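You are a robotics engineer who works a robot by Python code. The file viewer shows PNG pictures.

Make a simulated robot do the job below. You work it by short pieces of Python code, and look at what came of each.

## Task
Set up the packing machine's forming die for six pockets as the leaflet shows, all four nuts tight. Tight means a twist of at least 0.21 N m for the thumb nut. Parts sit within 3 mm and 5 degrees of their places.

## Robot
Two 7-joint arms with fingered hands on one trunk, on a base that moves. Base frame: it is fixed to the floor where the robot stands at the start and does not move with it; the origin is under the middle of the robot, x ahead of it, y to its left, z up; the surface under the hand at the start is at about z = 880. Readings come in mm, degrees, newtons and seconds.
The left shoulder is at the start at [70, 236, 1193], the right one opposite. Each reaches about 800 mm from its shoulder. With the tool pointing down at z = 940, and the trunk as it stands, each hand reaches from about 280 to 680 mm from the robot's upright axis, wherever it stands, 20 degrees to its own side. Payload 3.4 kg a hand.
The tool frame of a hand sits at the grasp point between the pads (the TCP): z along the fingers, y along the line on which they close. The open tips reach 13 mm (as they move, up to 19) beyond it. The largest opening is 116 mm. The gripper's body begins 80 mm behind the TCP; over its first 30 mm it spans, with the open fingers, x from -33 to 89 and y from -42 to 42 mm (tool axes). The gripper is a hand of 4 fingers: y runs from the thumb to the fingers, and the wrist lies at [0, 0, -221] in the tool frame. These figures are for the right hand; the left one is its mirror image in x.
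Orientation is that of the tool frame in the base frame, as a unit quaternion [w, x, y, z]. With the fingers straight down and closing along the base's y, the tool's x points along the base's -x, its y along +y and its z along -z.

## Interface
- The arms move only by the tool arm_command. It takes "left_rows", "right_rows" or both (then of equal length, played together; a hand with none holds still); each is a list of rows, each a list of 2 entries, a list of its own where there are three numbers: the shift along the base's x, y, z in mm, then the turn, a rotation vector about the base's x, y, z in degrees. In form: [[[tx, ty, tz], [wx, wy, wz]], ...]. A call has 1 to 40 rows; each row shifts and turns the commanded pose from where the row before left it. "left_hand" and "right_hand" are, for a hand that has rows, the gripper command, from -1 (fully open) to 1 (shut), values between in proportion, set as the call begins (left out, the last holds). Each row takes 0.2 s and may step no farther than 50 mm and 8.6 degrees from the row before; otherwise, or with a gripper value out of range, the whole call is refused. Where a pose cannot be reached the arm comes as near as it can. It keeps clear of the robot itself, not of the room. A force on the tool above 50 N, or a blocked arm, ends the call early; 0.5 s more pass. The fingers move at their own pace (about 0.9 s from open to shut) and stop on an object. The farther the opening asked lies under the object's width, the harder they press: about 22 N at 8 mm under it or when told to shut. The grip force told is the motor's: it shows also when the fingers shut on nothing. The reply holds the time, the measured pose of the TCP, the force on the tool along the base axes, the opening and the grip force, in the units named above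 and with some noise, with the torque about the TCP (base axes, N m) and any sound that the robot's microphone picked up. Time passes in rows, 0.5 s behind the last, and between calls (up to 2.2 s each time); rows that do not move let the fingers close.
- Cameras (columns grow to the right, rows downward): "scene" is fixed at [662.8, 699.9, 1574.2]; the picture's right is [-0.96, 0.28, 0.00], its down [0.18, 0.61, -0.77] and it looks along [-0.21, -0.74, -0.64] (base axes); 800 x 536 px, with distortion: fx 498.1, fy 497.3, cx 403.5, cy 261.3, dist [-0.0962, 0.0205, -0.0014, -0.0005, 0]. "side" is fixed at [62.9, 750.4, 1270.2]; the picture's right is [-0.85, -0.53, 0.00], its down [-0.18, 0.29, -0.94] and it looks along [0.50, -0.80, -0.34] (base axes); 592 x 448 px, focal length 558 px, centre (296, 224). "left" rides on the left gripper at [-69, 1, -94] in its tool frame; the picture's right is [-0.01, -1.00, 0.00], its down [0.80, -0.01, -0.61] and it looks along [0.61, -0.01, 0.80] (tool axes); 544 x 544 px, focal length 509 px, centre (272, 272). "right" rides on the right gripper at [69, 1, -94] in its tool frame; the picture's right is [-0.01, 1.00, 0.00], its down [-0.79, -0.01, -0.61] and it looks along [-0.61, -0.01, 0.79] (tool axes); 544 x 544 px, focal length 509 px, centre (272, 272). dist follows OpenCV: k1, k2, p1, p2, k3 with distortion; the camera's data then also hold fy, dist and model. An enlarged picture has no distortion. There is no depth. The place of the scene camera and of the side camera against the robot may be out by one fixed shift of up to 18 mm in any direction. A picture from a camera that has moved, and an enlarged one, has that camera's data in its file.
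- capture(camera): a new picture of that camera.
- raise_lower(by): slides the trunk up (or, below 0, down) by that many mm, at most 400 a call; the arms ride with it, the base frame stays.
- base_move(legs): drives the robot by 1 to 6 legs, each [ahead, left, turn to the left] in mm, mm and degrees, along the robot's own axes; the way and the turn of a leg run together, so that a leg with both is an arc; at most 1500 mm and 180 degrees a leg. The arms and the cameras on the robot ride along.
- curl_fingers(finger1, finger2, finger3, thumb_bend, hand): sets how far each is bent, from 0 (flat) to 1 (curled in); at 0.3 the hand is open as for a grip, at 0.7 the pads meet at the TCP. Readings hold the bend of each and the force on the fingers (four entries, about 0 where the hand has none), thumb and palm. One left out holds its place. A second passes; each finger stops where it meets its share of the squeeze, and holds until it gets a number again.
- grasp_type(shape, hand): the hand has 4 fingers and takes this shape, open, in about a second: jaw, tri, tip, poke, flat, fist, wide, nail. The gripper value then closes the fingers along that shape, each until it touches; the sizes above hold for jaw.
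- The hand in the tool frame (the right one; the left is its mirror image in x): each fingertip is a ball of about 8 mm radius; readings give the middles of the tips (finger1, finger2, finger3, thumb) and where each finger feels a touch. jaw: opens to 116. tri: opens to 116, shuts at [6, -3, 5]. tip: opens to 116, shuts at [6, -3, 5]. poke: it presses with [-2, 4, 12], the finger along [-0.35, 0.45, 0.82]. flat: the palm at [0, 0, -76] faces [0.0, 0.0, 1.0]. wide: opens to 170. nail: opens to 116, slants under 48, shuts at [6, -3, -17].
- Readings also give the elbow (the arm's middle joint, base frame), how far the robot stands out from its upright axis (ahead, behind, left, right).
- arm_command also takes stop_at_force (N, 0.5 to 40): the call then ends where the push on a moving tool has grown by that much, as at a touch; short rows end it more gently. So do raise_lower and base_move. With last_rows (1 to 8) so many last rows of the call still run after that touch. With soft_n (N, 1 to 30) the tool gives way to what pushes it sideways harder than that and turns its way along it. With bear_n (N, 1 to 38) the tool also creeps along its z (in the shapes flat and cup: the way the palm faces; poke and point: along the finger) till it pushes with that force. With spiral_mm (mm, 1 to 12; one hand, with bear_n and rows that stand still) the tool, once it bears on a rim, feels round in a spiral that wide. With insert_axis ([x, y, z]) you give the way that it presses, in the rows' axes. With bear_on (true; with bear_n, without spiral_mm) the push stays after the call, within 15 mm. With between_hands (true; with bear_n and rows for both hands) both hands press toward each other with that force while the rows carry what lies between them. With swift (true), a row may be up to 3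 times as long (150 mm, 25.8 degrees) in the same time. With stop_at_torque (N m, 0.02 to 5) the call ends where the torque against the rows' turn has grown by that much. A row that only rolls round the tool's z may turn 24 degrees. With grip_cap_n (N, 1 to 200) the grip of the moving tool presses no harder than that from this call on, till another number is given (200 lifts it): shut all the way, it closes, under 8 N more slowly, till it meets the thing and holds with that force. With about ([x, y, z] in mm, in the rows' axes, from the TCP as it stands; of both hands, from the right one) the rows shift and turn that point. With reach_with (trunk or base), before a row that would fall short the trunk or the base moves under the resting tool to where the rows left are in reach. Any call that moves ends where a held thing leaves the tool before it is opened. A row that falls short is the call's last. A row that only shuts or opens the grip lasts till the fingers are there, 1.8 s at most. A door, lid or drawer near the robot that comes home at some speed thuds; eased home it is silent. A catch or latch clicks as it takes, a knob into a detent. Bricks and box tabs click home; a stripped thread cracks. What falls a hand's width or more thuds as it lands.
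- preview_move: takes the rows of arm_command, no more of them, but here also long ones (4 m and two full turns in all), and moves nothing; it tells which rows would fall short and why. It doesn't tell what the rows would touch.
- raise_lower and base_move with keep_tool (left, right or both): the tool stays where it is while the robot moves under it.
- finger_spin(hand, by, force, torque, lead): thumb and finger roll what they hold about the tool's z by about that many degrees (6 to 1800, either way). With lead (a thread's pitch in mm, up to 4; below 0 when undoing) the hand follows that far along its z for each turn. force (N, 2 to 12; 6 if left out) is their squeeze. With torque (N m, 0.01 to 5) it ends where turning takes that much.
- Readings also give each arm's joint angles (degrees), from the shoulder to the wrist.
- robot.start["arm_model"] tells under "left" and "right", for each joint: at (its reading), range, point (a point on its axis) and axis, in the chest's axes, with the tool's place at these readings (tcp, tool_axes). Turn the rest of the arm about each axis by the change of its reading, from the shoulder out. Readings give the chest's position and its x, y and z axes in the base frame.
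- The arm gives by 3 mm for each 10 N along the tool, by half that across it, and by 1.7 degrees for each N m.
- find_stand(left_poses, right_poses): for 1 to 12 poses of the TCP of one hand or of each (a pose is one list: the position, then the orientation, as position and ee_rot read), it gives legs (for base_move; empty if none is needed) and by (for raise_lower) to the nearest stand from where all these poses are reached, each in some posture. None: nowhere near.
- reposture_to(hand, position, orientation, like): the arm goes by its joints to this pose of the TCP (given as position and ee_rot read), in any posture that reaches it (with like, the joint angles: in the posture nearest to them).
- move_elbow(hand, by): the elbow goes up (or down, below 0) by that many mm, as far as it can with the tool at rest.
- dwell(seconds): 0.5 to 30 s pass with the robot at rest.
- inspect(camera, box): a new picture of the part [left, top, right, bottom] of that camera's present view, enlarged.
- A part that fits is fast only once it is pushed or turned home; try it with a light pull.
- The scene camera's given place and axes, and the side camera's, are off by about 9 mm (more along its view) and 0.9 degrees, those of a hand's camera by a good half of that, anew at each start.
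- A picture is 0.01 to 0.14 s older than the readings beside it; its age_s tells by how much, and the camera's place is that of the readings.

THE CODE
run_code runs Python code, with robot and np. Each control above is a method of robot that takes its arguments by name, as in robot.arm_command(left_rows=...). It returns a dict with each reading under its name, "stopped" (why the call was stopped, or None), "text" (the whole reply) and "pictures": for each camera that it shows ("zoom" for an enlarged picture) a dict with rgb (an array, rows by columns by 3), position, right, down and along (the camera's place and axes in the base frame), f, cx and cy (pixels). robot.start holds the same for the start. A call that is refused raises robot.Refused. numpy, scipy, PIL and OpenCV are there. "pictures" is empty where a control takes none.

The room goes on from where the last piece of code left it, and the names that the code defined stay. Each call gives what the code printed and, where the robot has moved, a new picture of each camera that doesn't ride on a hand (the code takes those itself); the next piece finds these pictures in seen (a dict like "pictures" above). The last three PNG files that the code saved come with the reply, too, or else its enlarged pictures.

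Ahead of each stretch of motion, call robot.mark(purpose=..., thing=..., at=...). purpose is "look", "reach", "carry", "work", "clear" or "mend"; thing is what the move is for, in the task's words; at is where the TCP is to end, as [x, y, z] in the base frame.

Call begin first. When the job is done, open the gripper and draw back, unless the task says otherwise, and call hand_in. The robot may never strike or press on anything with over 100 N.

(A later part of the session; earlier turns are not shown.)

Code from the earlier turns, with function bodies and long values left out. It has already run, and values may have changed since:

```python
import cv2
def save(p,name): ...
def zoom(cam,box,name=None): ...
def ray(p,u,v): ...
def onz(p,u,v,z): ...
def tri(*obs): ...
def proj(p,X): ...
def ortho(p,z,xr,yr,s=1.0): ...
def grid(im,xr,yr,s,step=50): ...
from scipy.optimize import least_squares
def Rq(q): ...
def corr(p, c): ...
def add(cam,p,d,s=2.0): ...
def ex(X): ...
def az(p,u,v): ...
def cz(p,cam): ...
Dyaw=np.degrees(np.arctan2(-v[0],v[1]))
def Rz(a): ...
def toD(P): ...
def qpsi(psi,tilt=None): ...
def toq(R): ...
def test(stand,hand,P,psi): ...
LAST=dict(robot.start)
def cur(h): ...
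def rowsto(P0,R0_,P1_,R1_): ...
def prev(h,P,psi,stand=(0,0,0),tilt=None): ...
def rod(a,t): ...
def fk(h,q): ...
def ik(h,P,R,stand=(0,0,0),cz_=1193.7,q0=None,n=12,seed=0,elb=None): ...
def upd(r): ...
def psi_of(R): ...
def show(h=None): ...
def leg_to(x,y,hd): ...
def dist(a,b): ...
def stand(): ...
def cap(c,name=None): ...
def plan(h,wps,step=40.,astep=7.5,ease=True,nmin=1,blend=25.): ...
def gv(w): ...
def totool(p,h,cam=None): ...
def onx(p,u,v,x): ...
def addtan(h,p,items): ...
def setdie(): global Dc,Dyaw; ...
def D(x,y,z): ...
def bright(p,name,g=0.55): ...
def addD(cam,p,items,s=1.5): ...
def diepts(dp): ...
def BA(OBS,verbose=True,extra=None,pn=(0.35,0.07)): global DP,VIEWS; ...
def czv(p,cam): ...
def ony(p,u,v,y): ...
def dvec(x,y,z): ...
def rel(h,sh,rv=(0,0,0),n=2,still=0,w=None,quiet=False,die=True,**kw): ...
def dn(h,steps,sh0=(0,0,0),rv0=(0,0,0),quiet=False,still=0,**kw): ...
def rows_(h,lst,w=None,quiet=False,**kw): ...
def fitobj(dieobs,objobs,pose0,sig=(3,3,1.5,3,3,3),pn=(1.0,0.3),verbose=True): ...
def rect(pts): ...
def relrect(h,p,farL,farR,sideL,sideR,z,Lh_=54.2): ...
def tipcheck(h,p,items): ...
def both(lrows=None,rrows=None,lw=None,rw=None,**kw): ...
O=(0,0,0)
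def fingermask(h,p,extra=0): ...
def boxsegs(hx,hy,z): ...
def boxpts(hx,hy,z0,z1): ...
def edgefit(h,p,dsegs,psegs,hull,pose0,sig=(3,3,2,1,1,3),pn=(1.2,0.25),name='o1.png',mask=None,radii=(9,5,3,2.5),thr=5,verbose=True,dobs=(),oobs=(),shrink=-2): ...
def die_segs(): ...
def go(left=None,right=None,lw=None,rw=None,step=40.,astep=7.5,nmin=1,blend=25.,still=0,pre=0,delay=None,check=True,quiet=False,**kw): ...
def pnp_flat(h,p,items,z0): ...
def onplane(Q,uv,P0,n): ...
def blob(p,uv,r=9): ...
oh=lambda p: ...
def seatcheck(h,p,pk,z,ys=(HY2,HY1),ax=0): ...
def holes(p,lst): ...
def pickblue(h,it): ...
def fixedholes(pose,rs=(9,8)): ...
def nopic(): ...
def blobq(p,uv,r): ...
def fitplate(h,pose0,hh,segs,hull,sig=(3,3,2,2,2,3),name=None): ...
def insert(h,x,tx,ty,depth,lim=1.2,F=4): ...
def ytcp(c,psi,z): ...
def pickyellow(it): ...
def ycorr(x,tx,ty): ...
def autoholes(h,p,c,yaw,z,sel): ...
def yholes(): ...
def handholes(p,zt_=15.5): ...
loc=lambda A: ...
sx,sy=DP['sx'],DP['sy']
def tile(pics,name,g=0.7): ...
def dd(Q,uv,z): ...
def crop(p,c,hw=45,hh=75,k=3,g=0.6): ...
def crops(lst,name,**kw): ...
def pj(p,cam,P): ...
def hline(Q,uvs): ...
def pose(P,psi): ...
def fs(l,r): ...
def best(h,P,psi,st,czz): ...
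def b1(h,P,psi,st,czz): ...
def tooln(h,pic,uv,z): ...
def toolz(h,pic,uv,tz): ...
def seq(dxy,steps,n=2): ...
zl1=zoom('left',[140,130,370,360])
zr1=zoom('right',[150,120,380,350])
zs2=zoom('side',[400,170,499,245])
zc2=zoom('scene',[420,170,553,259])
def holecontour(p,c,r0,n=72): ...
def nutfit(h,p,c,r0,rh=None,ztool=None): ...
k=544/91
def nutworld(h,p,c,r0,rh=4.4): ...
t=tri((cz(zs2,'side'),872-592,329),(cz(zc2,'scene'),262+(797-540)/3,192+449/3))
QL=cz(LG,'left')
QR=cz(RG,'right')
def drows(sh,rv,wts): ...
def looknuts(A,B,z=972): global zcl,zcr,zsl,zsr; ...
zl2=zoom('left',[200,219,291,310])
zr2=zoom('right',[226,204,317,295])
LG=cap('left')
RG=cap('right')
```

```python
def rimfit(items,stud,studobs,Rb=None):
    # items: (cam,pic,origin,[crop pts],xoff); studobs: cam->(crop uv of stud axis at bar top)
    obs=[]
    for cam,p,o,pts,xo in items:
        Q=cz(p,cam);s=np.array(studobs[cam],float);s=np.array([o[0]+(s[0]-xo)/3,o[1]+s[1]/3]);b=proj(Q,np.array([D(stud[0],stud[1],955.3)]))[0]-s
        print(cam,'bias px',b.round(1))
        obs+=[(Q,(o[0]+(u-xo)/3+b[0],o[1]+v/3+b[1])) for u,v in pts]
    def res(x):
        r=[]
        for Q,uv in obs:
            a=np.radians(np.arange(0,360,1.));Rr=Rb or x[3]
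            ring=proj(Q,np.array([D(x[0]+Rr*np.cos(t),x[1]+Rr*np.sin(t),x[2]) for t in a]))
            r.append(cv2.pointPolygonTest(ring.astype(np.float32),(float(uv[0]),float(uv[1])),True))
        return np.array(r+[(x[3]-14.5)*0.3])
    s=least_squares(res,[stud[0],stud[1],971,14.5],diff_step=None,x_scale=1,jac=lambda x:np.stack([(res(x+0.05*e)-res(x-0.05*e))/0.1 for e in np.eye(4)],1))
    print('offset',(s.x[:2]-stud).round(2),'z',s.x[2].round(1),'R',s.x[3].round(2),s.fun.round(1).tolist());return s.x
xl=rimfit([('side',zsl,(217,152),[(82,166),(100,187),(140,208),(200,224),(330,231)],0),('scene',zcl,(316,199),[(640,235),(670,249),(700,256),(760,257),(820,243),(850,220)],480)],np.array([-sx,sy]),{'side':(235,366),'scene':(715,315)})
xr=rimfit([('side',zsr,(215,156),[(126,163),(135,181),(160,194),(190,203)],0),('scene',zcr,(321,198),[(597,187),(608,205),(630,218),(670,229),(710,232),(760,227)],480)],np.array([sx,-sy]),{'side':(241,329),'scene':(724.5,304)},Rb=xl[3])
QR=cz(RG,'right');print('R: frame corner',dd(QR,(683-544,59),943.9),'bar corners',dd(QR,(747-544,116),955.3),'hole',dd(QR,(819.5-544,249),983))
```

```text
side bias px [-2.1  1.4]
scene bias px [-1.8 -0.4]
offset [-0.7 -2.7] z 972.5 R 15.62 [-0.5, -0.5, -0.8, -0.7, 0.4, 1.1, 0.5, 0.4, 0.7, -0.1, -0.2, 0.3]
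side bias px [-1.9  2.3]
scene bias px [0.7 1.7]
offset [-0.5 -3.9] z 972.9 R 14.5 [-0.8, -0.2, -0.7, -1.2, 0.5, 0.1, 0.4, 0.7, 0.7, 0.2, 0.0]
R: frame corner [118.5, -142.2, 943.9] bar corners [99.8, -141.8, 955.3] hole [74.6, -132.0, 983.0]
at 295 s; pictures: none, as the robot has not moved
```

```python
v=dvec(0.2,1.7,0);u=dvec(0.5,0.6,0)
r=both([(u[0],u[1],-0.7),(0,0,-0.5)]+[(0,0,-0.7)]*7,[(v[0]*.7,v[1]*.7,-0.7),(v[0]*.3,v[1]*.3,-0.8)]+[(0,0,-0.75)]*7,stop_at_force=2.5)
print(r['stopped'],[l for l in r['text'].split('\n') if 'mean' in l])
looknuts(D(-sx,sy,970),D(sx,-sy,970))
zl2=zoom('left',[200,219,291,310]);zr2=zoom('right',[226,204,317,295]);tile([zl2,zr2],'c.png',0.5)
cl,nl=nutworld('left',zl2,((246.2-200)*k,(264.8-219)*k),18.2*k)
cr,nr=nutworld('right',zr2,((275.5-226)*k,(249.4-204)*k),18.8*k)
```

```text
left [302.4 -49.1 976. ] psi 170.24 tiltxy [0.27, -0.83] F [-0.5, -0.5, -0.3] T [0.03, 0.05, 0.01] w 0.0 g 15.5 q [86.0, 46.0, -101.0, 124.0, -100.0, 80.0, 150.0]
t 297.0 stopped None base [-38.5, -234.4, 10.2] chest [-34.4, -231.0, 1273.4]
  tips [[-19.8, 6.7, 4.9], [18.6, 2.6, 2.7], [20.1, -4.0, 5.5], [-19.9, 1.3, 1.5]] ff [0.1, 0.0, 0.0, 0.0, 0.0, 0.0]
right [ 467.1 -295.9  979.3] psi 129.79 tiltxy [-3.51, -6.44] F [0.0, 0.6, 0.3] T [0.03, -0.01, 0.02] w 0.0 g 11.6 q [68.0, 32.0, -74.0, 90.0, 72.0, -101.0, -155.0]
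t 297.0 stopped None base [-38.5, -234.4, 10.2] chest [-34.4, -231.0, 1273.4]
  tips [[19.7, 1.5, 4.3], [-19.1, 6.4, 3.2], [-20.0, 0.3, 1.2], [19.5, -5.1, 3.4]] ff [0.1, 0.1, 0.0, 0.0, 0.0, 0.0]
None []
[(217, 152), (316, 199)]
[(215, 156), (321, 198)]
left top(die) [-73.1 126.7 972.6] bottom [-72.2 126.8 959.3] up-axis lean (die x,y) deg [-3.7 -0.5] TCP [-74. 130. 976.]
right top(die) [  74.  -130.4  976.8] bottom [  74.2 -130.   963.5] up-axis lean (die x,y) deg [-1.  -1.3] TCP [  75.3 -126.4  979.3]
at 297 s; pictures: scene, side, a.png, b.png, c.png
```

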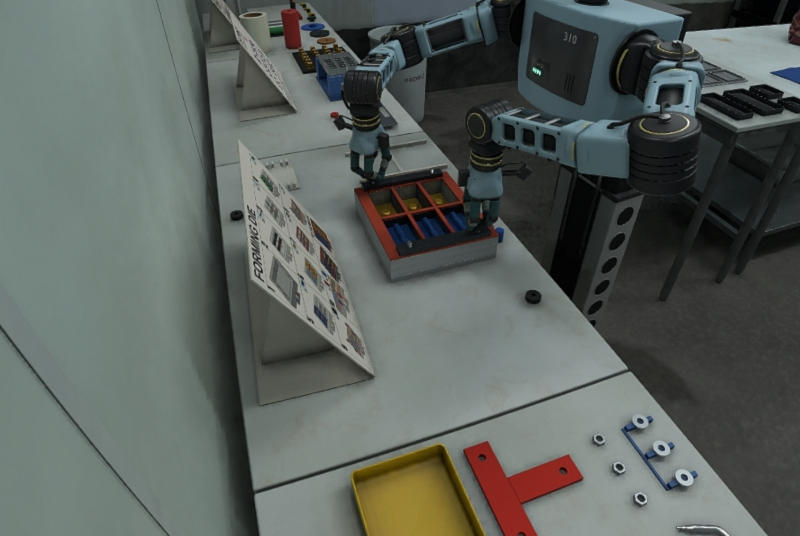

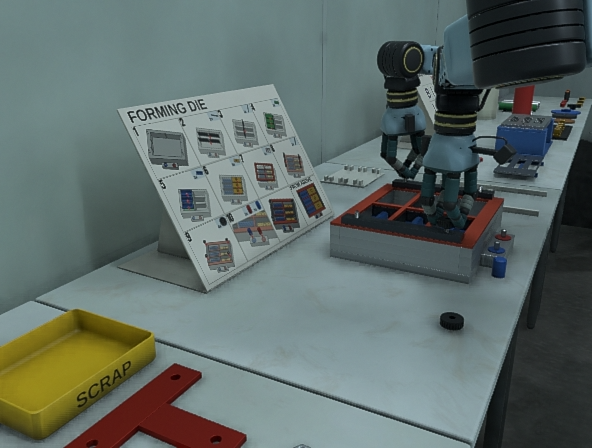

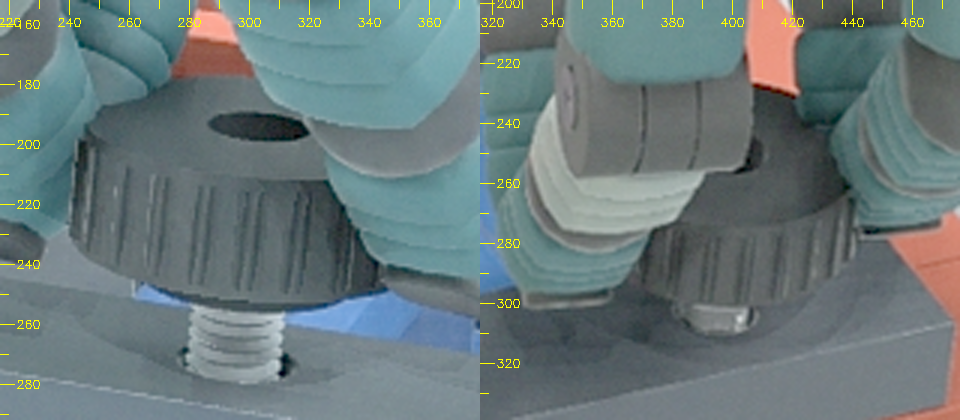

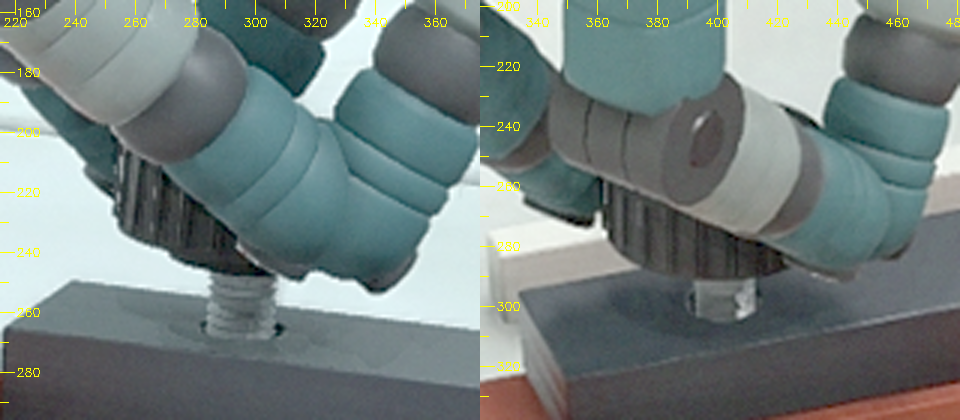

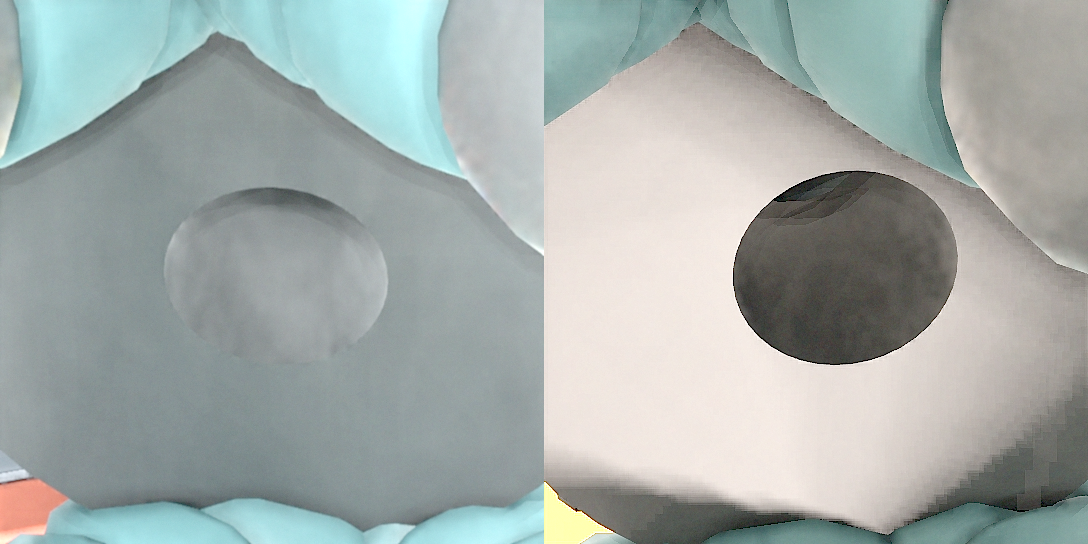

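```python
r=both([(0,0,-0.6)]*5,[(0,0,-0.7)]*5,stop_at_force=2.5)
print(r['stopped'],[l for l in r['text'].split('\n') if 'mean' in l])
looknuts(D(-sx,sy,970),D(sx,-sy,970))
zl2=zoom('left',[200,219,291,310]);zr2=zoom('right',[226,204,317,295]);tile([zl2,zr2],'c.png',0.5)
```

```text
left [301.8 -47.7 974.7] psi 170.24 tiltxy [0.27, -0.83] F [0.1, -0.4, -0.8] T [0.02, 0.0, -0.05] w 0.0 g 16.0 q [86.0, 46.0, -101.0, 124.0, -100.0, 79.0, 150.0]
t 298.5 stopped stopped in row 5 (left hand): the force on the tool changed by as much as was asked; the commanded pose now lies on the row's line, as far along as the tool got base [-38.5, -234.5, 10.2] chest [-34.1, -231.1, 1272.1]
  tips [[-19.8, 6.7, 4.9], [18.5, 1.6, 3.0], [20.1, -4.0, 5.5], [-19.9, 1.3, 1.5]] ff [0.0, 0.0, 0.0, 0.0, 0.0, 0.0]
right [ 467.5 -293.5  975.2] psi 129.79 tiltxy [-3.41, -6.49] F [0.8, 1.5, -2.8] T [0.0, -0.07, 0.03] w 0.0 g 12.0 q [68.0, 32.0, -74.0, 90.0, 72.0, -101.0, -155.0]
t 298.5 stopped stopped in row 5 (left hand): the force on the tool changed by as much as was asked; the commanded pose now lies on the row's line, as far along as the tool got base [-38.5, -234.5, 10.2] chest [-34.1, -231.1, 1272.1]
  tips [[19.0, 1.0, 2.9], [-19.1, 6.4, 3.2], [-20.0, 0.3, 1.2], [18.5, -5.9, 3.9]] ff [0.1, 0.0, 0.1, 0.0, 0.0, 0.0]
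["stopped in row 5 (left hand): the force on the tool changed by as much as was asked; the commanded pose now lies on the row's line, as far along as the tool got"]
stopped in row 5 (left hand): the force on the tool changed by as much as was asked; the commanded pose now lies on the row's line, as far along as the tool got []
[(217, 152), (316, 199)]
[(215, 156), (321, 198)]
at 298 s; pictures: scene, side, a.png, b.png, c.png
```

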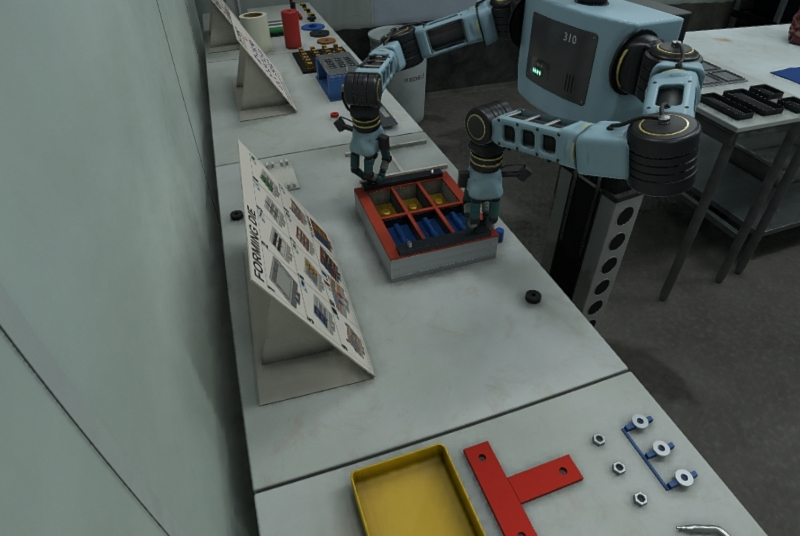

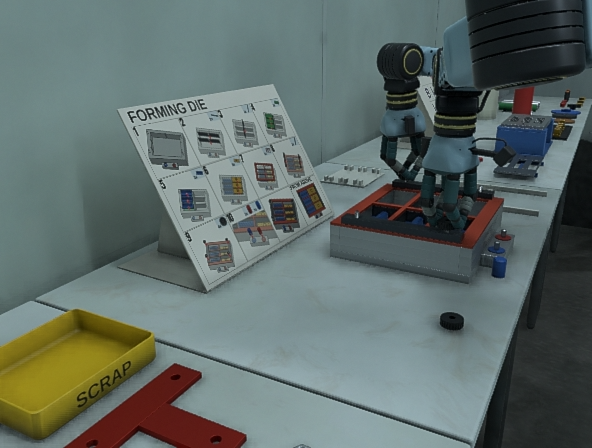

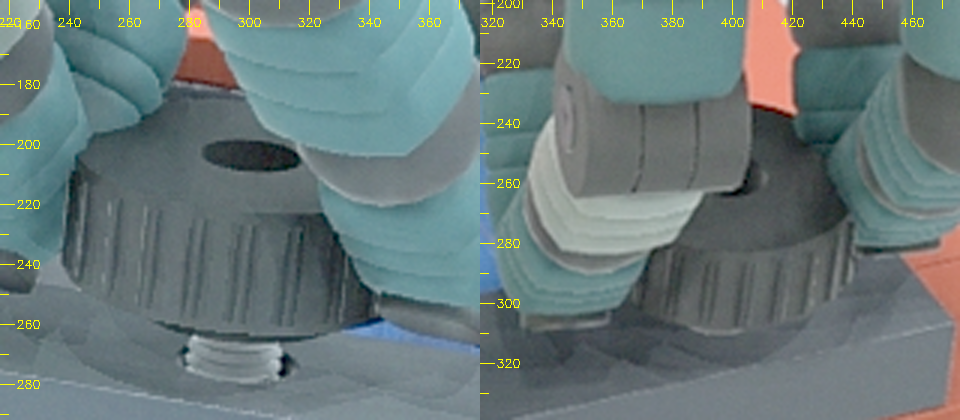

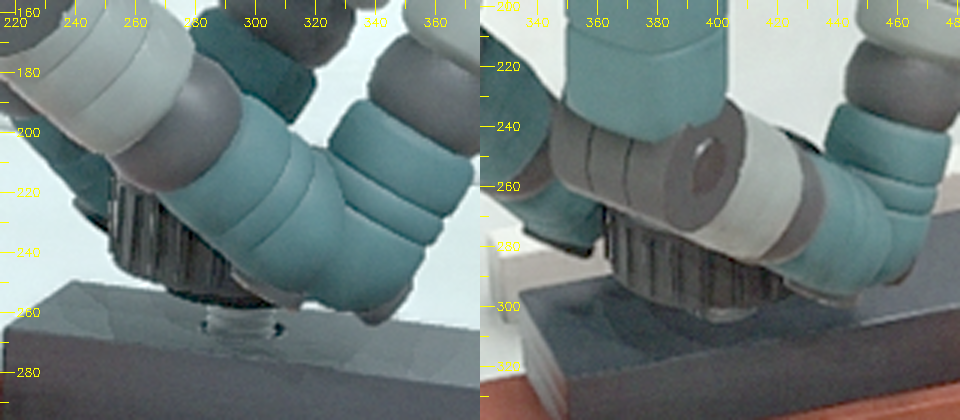

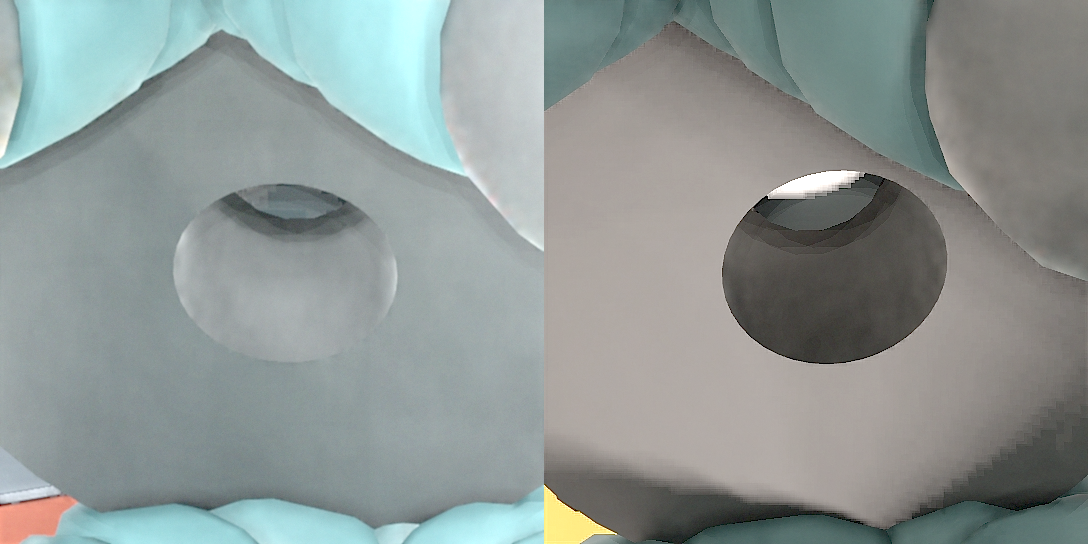

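```python
robot.mark(purpose='work',thing='thumb nut',at=D(-sx,sy,969).tolist())
Pl,Rl=cur('left');Pr,Rr=cur('right')
r=go(left=[(Pl+Rl@np.array([0,1.5,0])+[0,0,0.7],qpsi(172))],right=[(Pr+Rr@np.array([0,2.0,0])+[0,0,0.3],qpsi(131))],lw=22,rw=22,pre=2,astep=4,nmin=2)
print([l for l in r['text'].split('\n') if 'allow' in l])
LG=cap('left');RG=cap('right')
zl1=zoom('left',[140,130,370,360]);zr1=zoom('right',[150,120,380,350]);tile([zl1,zr1],'c.png',0.55)
looknuts(D(-sx,sy,970),D(sx,-sy,970))
```

```text
left [301.8 -50.8 977.1] psi 172.09 tiltxy [0.44, -0.26] F [-0.4, -0.1, -0.4] T [0.0, 0.02, -0.02] w 22.9 g 0.1 q [86.0, 46.0, -101.0, 124.0, -100.0, 80.0, 152.0]
t 300.7 stopped None base [-38.5, -234.5, 10.2] chest [-33.7, -232.8, 1272.3]
right [ 465.8 -295.7  977.4] psi 131.07 tiltxy [-0.21, 0.09] F [0.2, 0.1, 0.1] T [0.03, 0.0, 0.03] w 21.4 g 0.1 q [65.0, 38.0, -72.0, 97.0, 71.0, -95.0, -156.0]
t 300.7 stopped None base [-38.5, -234.5, 10.2] chest [-33.7, -232.8, 1272.3]
["left joints allow a turn about the tool's z of: [320.0, -20.0]", "right joints allow a turn about the tool's z of: [340.0, -10.0]"]
[(217, 152), (316, 199)]
[(215, 156), (321, 198)]
at 301 s; pictures: scene, side, c.png, a.png, b.png
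```

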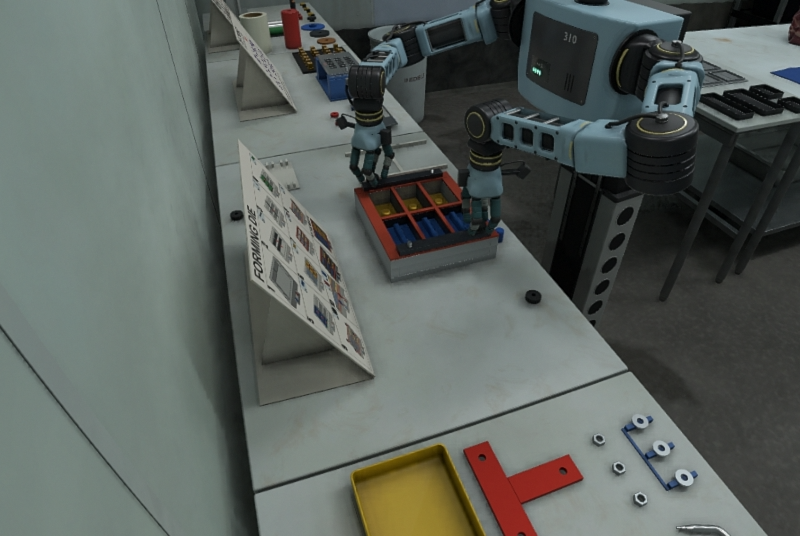

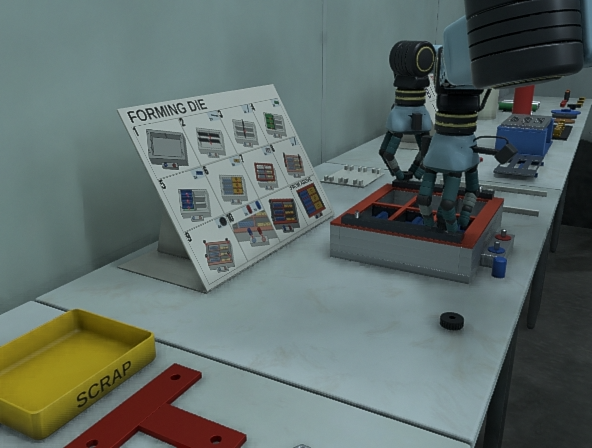

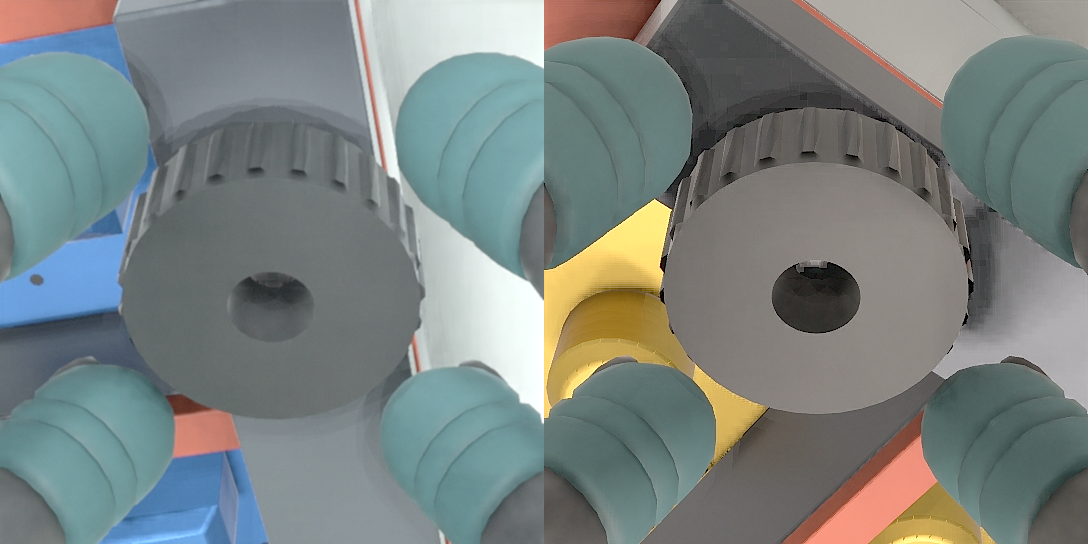

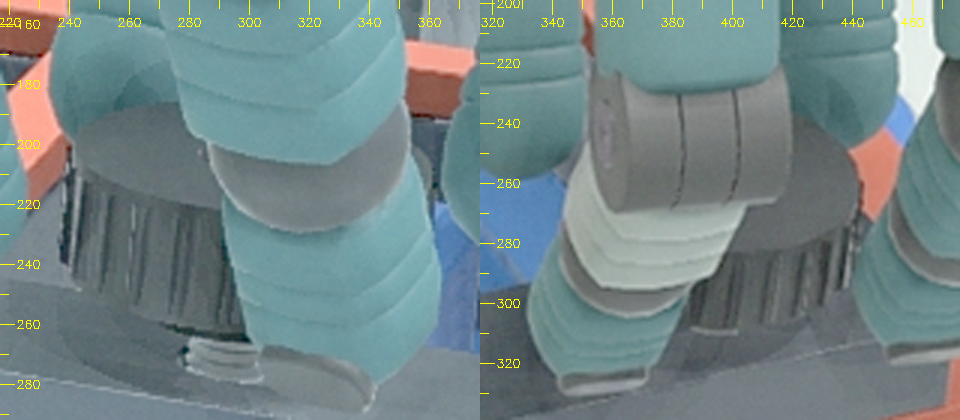

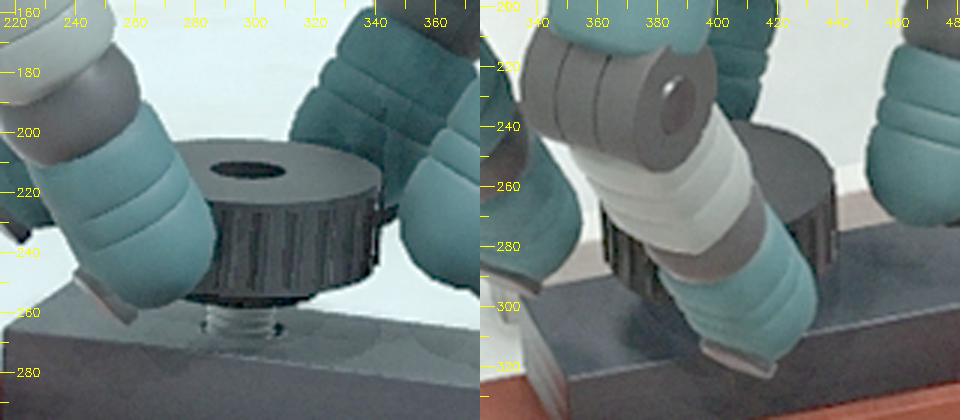

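```python
def roll(h,deg,dz=0.,step=24.):
    n=int(np.ceil(abs(deg)/step));return [(0,0,dz/n,0,0,deg/n)]*n
def brief(r):
    for h in('left','right'):
        P,R=cur(h);print(h,toD(P).round(1).tolist(),'psi %.1f'%psi_of(R),'F',LAST[h+'_contact_force'],'T',LAST[h+'_wrist_torque'],'w',LAST[h+'_width'],'g',LAST[h+'_gripper_force'],'ff',LAST[h+'_finger forces'],'tipy',[t[1] for t in LAST[h+'_fingertips']],'q',np.round(LAST[h+'_joint angles']).astype(int).tolist())
    print('t',LAST['clock'],r['stopped'],[l for l in r['text'].split('\n') if not l.startswith(('left_','right_','clock','trunk travel','robot x','stands out','chest'))])
def cmd(L=None,Rr=None,lw=None,rw=None,**kw):
    a={}
    for h,lst,w in(('left',L,lw),('right',Rr,rw)):
        if lst is None: continue
        a[h+'_rows']=[[[float(x) for x in s[:3]],[float(x) for x in (s[3:6] if len(s)>3 else (0,0,0))]] for s in lst]
        if w is not None: a[h+'_hand']=gv(w)
    r=upd(robot.arm_command(**a,**kw));brief(r);return r
r=cmd([(0,0,-2),O,O],[(0,0,-2),O,O],lw=0,rw=0,grip_cap_n=8)
try:
    r=cmd(roll('left',-144,-0.5),roll('right',-144,-0.5),stop_at_torque=0.12)
except robot.Refused as e: print('refused',e)
zl1=zoom('left',[140,130,370,360]);zr1=zoom('right',[150,120,380,350]);tile([zl1,zr1],'c.png',0.55)
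looknuts(D(-sx,sy,970),D(sx,-sy,970))
```

```text
left [-75.4, 129.0, 974.4] psi 172.1 F [-3.0, 0.9, 0.4] T [0.01, -0.01, -0.02] w 0.2 g 7.5 ff [2.7, 1.5, 1.6, 0.1, 4.4, 0.0] tipy [9.0, 7.9, -7.8, -7.7] q [86, 45, -101, 124, -100, 80, 152]
right [74.3, -126.5, 976.4] psi 131.1 F [1.9, -0.3, 1.8] T [0.01, -0.03, -0.01] w 0.2 g 7.6 ff [2.9, 1.7, 2.1, 0.0, 3.3, 0.0] tipy [8.0, 7.9, -7.7, -6.9] q [65, 38, -72, 96, 71, -94, -156]
t 301.9 None ["left joints allow a turn about the tool's z of: [320.0, -20.0]", "right joints allow a turn about the tool's z of: [340.0, -10.0]"]
left [-75.2, 128.4, 974.0] psi 27.9 F [-3.9, 1.5, -0.7] T [0.04, -0.01, 0.04] w 0.2 g 8.1 ff [8.6, 8.9, 7.6, 0.1, 6.9, 0.0] tipy [7.1, 4.8, -5.3, -2.9] q [90, 44, -106, 124, -98, 77, 8]
right [74.1, -126.9, 974.0] psi -13.0 F [1.9, -1.2, 0.5] T [0.0, 0.0, 0.05] w 0.2 g 8.1 ff [8.2, 6.7, 10.6, 0.1, 8.2, 0.0] tipy [4.8, 5.5, -6.0, -3.9] q [53, 33, -56, 97, 60, -103, -16]
t 303.7 None ["left joints allow a turn about the tool's z of: [180.0, -160.0]", "right joints allow a turn about the tool's z of: [190.0, -160.0]"]
[(217, 152), (316, 199)]
[(215, 156), (321, 198)]
at 304 s; pictures: scene, side, c.png, a.png, b.png
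```

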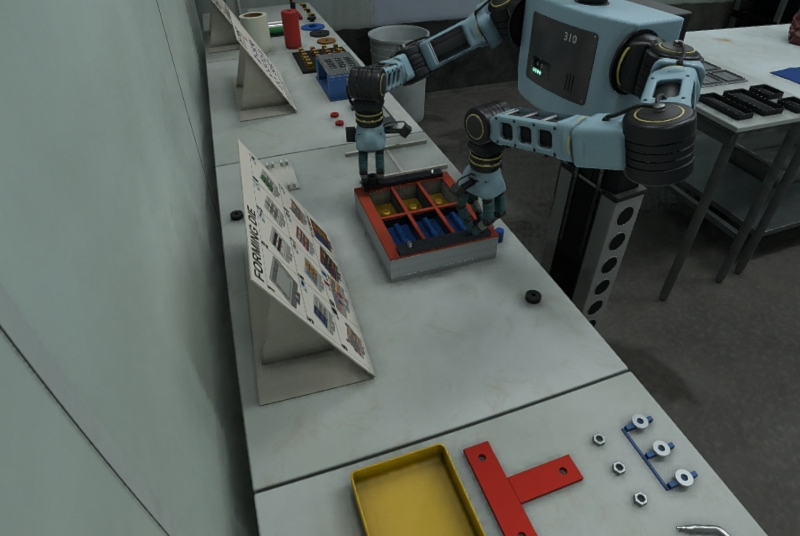

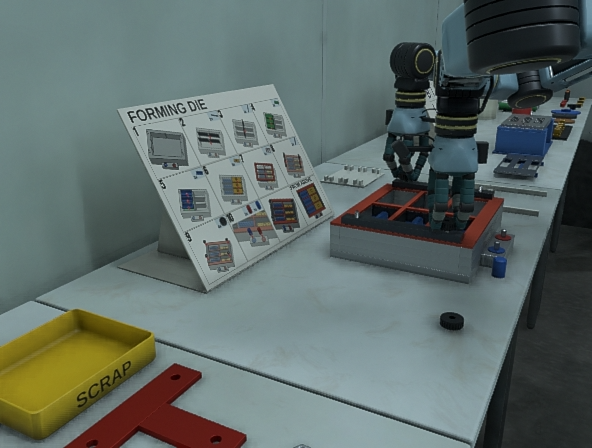

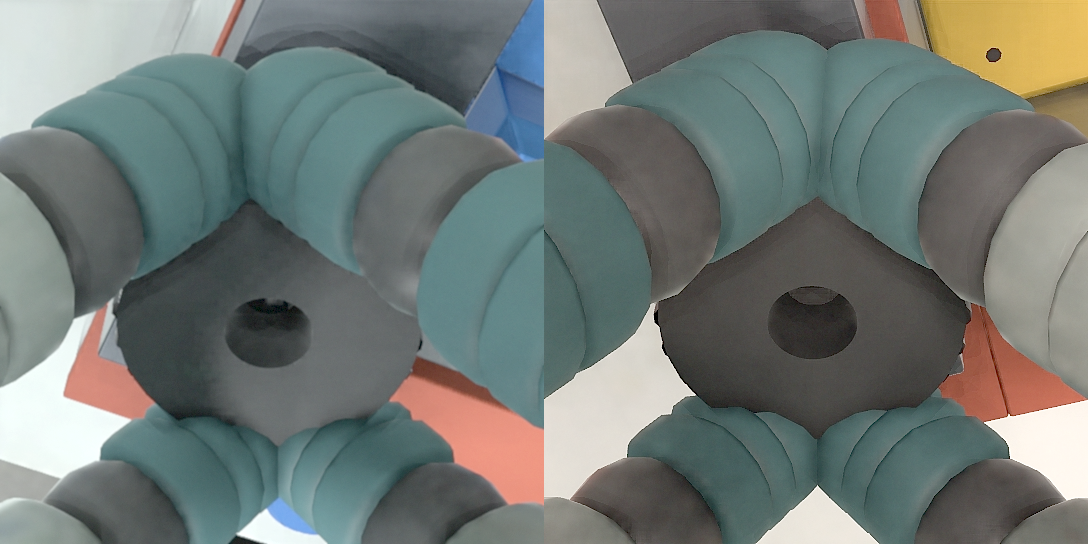

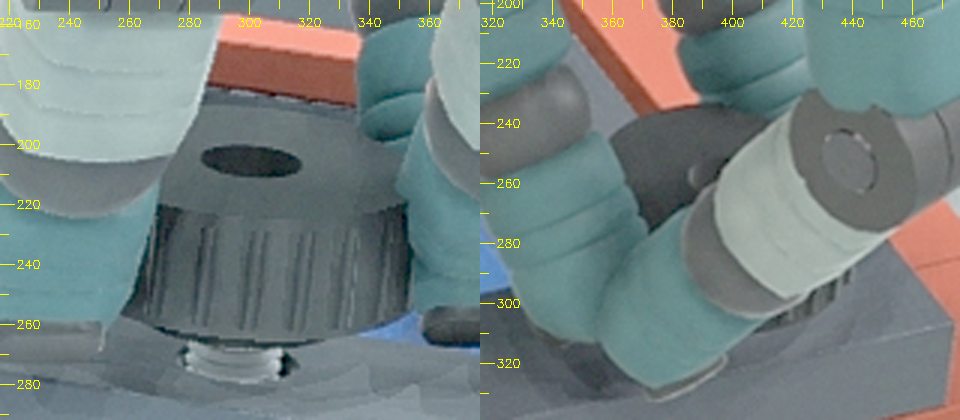

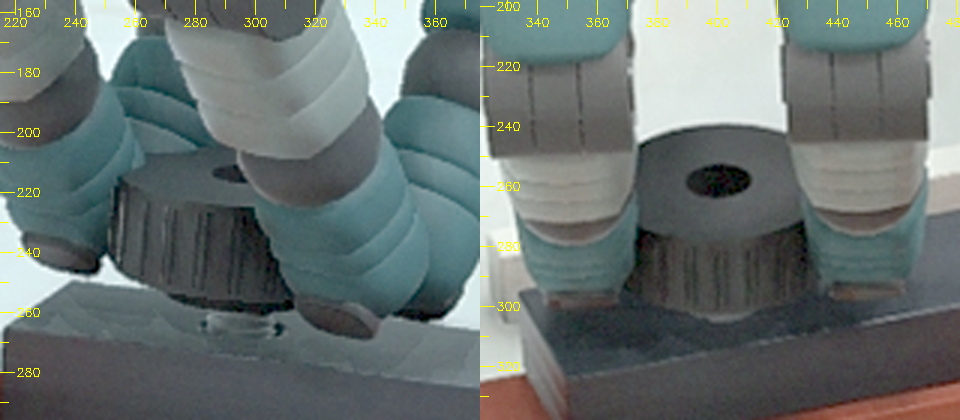

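```python
r=cmd(roll('left',-168,-0.58),roll('right',-168,-0.58),stop_at_torque=0.12)
def back(deg,hands=('left','right'),sh={}):
    A={}
    for h in hands:
        rows=roll(h,deg);s=np.array(sh.get(h,(0,0,0)),float);A[h]=[tuple(s)+(0,0,0)]+rows
    return cmd(A.get('left'),A.get('right'),lw=20 if 'left' in A else None,rw=20 if 'right' in A else None)
def stroke(deg,hands=('left','right'),cap_=8,tq=0.12,step=24.):
    A={h:[O,O]+roll(h,-deg,-1.25*deg/360,step) for h in hands}
    return cmd(A.get('left'),A.get('right'),lw=0 if 'left' in A else None,rw=0 if 'right' in A else None,grip_cap_n=cap_,stop_at_torque=tq)
assert r['stopped'] is None
r=back(312,sh={'left':(-0.5,0.2,0.2),'right':(0.3,-0.1,0.2)})
zl1=zoom('left',[140,130,370,360]);zr1=zoom('right',[150,120,380,350]);tile([zl1,zr1],'c.png',0.55)
r=stroke(312)
looknuts(D(-sx,sy,970),D(sx,-sy,970))
```

```text
left [-74.5, 128.6, 972.8] psi -140.1 F [-1.5, 2.3, -0.4] T [0.0, 0.01, 0.04] w 0.2 g 8.1 ff [8.8, 7.6, 9.1, 0.1, 9.1, 0.0] tipy [7.1, 3.6, -6.3, -2.9] q [96, 43, -111, 124, -96, 73, -159]
right [74.5, -126.2, 974.4] psi 179.2 F [2.3, -0.6, 0.0] T [0.01, -0.01, 0.07] w 0.2 g 5.3 ff [10.4, 6.7, 10.1, 0.1, 8.4, 0.1] tipy [5.1, 5.5, -4.8, -3.4] q [50, 31, -52, 96, 57, -106, 150]
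t 305.7 None ["left joints allow a turn about the tool's z of: [10.0, -330.0]", "right joints allow a turn about the tool's z of: [30.0, -330.0]"]
left [-74.8, 129.3, 973.0] psi 172.2 F [0.6, -0.6, 0.5] T [0.01, 0.0, 0.02] w 20.7 g 0.0 ff [0.0, 0.0, 0.0, 0.0, 0.0, 0.0] tipy [17.7, 18.4, -17.8, -18.7] q [85, 45, -100, 124, -101, 81, 152]
right [74.5, -126.0, 974.5] psi 131.3 F [0.4, -0.2, -0.1] T [-0.01, 0.01, -0.01] w 20.8 g 0.0 ff [0.0, 0.0, 0.0, 0.0, 0.0, 0.1] tipy [18.4, 18.7, -17.2, -18.2] q [72, 39, -80, 97, 76, -90, -155]
t 309.7 None ["left joints allow a turn about the tool's z of: [320.0, -20.0]", "right joints allow a turn about the tool's z of: [340.0, -10.0]"]
left [-74.8, 127.3, 971.6] psi -140.0 F [3.1, 1.0, 0.0] T [0.03, -0.03, 0.03] w 1.2 g 7.9 ff [9.7, 6.3, 10.7, 0.0, 3.9, 0.0] tipy [5.2, 3.8, -6.1, -8.1] q [95, 43, -111, 124, -98, 73, -159]
right [75.0, -126.3, 971.3] psi 179.1 F [-1.4, -0.9, 0.0] T [0.0, 0.02, 0.03] w 0.1 g 8.7 ff [9.6, 9.7, 9.2, 0.0, 8.7, 0.0] tipy [4.9, 6.0, -5.5, -3.5] q [50, 31, -52, 96, 57, -105, 150]
t 313.9 None ["left joints allow a turn about the tool's z of: [10.0, -330.0]", "right joints allow a turn about the tool's z of: [30.0, -330.0]"]
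[(217, 152), (316, 199)]
[(215, 156), (321, 198)]
at 314 s; pictures: scene, side, c.png, a.png, b.png
```

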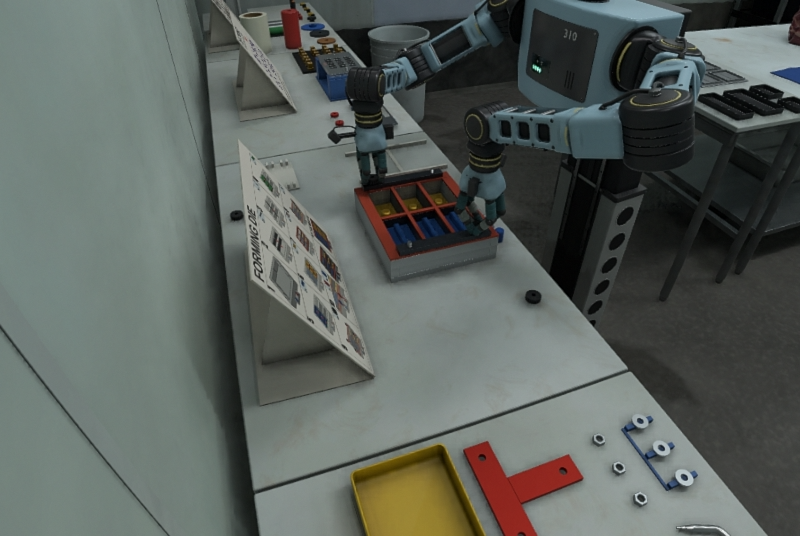

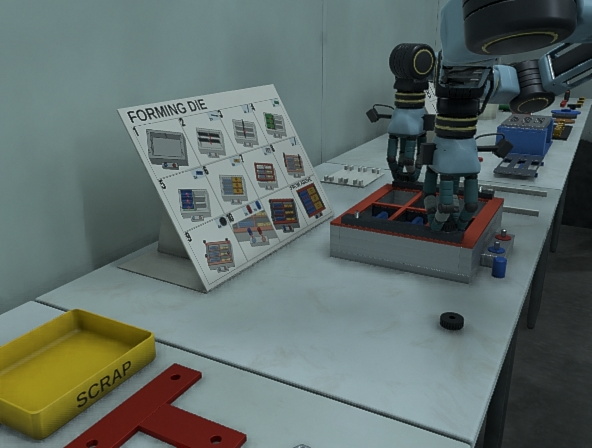

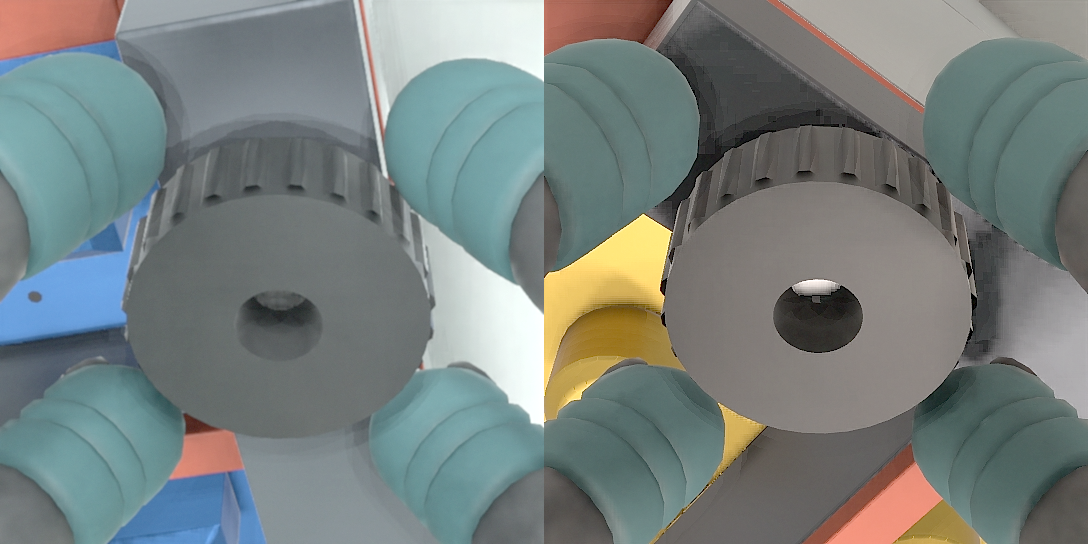

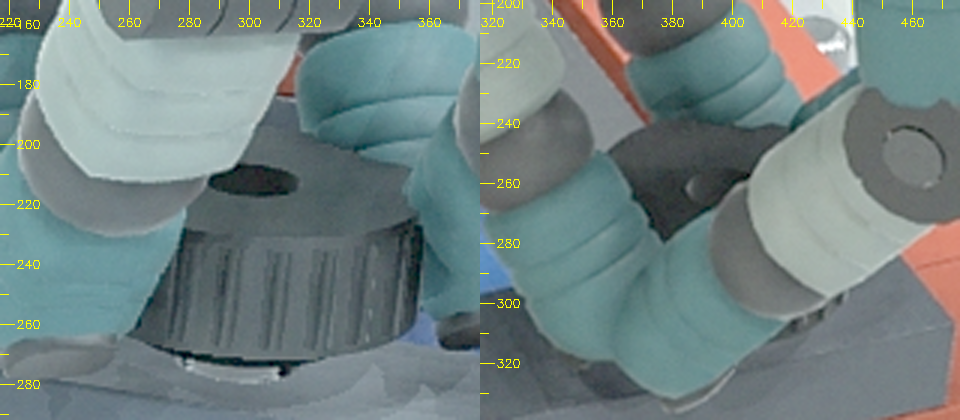

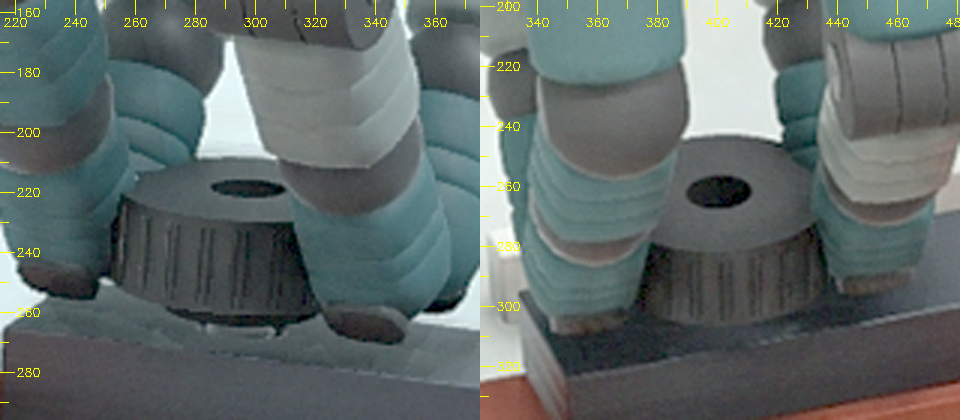

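```python
def topz(p,o,uv,stud,bias):
    Q=cz(p,'side');v=o[1]+uv[1]/3+bias
    zs=np.array([960,980.]);vv=[proj(Q,np.array([D(stud[0],stud[1],z)]))[0][1] for z in zs]
    return float(np.interp(v,vv[::-1],zs[::-1]))
print(topz(zsl,(217,152),(251,181),(-sx,sy),1.4),topz(zsr,(215,156),(247,188),(sx,-sy),2.3),'start',topz(zsl,(217,152),(251,155.5),(-sx,sy),1.4),topz(zsr,(215,156),(247,169),(sx,-sy),2.3))
def back(deg,hands=('left','right'),sh={},w=24):
    A={}
    for h in hands:
        rows=roll(h,deg);s=np.array(sh.get(h,(0,0,0)),float);A[h]=[tuple(s)+(0,0,0)]+rows
    return cmd(A.get('left'),A.get('right'),lw=w if 'left' in A else None,rw=w if 'right' in A else None)
r=back(312,sh={'left':(0.2,0.2,0.2),'right':(0,0,0.3)})
r=stroke(312)
if r['stopped'] is None:
    r=back(312,sh={'left':(0,0,0.3),'right':(0,0,0.3)})
    zl1=zoom('left',[140,130,370,360]);zr1=zoom('right',[150,120,380,350]);tile([zl1,zr1],'c.png',0.55)
looknuts(D(-sx,sy,970),D(sx,-sy,970))
```

```text
972.3625993338966 971.9548575732631 start 974.7077244144824 974.1964896625415
left [-73.4, 130.1, 970.7] psi 172.2 F [-0.2, -0.2, -0.2] T [0.03, 0.02, -0.04] w 25.6 g 0.0 ff [0.0, 0.0, 0.0, 0.1, 0.1, 0.0] tipy [19.8, 19.5, -20.5, -20.2] q [81, 45, -97, 123, -104, 82, 152]
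right [75.5, -125.7, 972.7] psi 131.2 F [-0.3, -0.7, 0.3] T [0.0, 0.02, 0.01] w 24.1 g 0.1 ff [0.0, 0.0, 0.0, 0.0, 0.0, 0.0] tipy [19.9, 20.7, -19.8, -20.0] q [71, 39, -81, 96, 75, -89, -155]
t 317.9 None ["left joints allow a turn about the tool's z of: [320.0, -20.0]", "right joints allow a turn about the tool's z of: [340.0, -10.0]"]
left [-73.6, 129.0, 970.0] psi -140.1 F [0.1, 0.9, 0.4] T [0.0, 0.02, 0.02] w 4.5 g 5.5 ff [7.1, 4.3, 7.6, 0.1, 4.1, 0.1] tipy [5.7, 3.4, -5.2, -9.0] q [93, 43, -111, 123, -99, 73, -159]
right [73.9, -127.0, 971.8] psi 179.1 F [-1.2, 1.5, 0.1] T [0.04, -0.04, 0.05] w 0.0 g 5.4 ff [9.6, 7.3, 7.9, 0.0, 11.2, 0.0] tipy [6.7, 5.8, -4.6, -4.8] q [49, 31, -52, 96, 56, -104, 149]
t 322.2 None ["left joints allow a turn about the tool's z of: [10.0, -330.0]", "right joints allow a turn about the tool's z of: [30.0, -330.0]"]
left [-75.0, 128.2, 971.6] psi 172.2 F [-1.0, -0.4, -1.3] T [0.02, 0.01, 0.02] w 23.3 g 0.1 ff [0.0, 0.1, 0.1, 0.1, 0.0, 0.1] tipy [20.0, 21.0, -20.0, -20.7] q [77, 45, -95, 123, -106, 84, 151]
right [74.2, -127.1, 972.3] psi 131.3 F [0.1, 0.5, 0.2] T [-0.01, 0.04, 0.01] w 23.5 g 0.0 ff [0.0, 0.0, 0.0, 0.1, 0.0, 0.0] tipy [19.1, 19.5, -19.4, -19.5] q [71, 39, -81, 96, 75, -88, -155]
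t 326.3 None ["left joints allow a turn about the tool's z of: [320.0, -20.0]", "right joints allow a turn about the tool's z of: [340.0, -10.0]"]
[(217, 152), (316, 199)]
[(215, 156), (321, 198)]
at 326 s; pictures: scene, side, c.png, a.png, b.png
```

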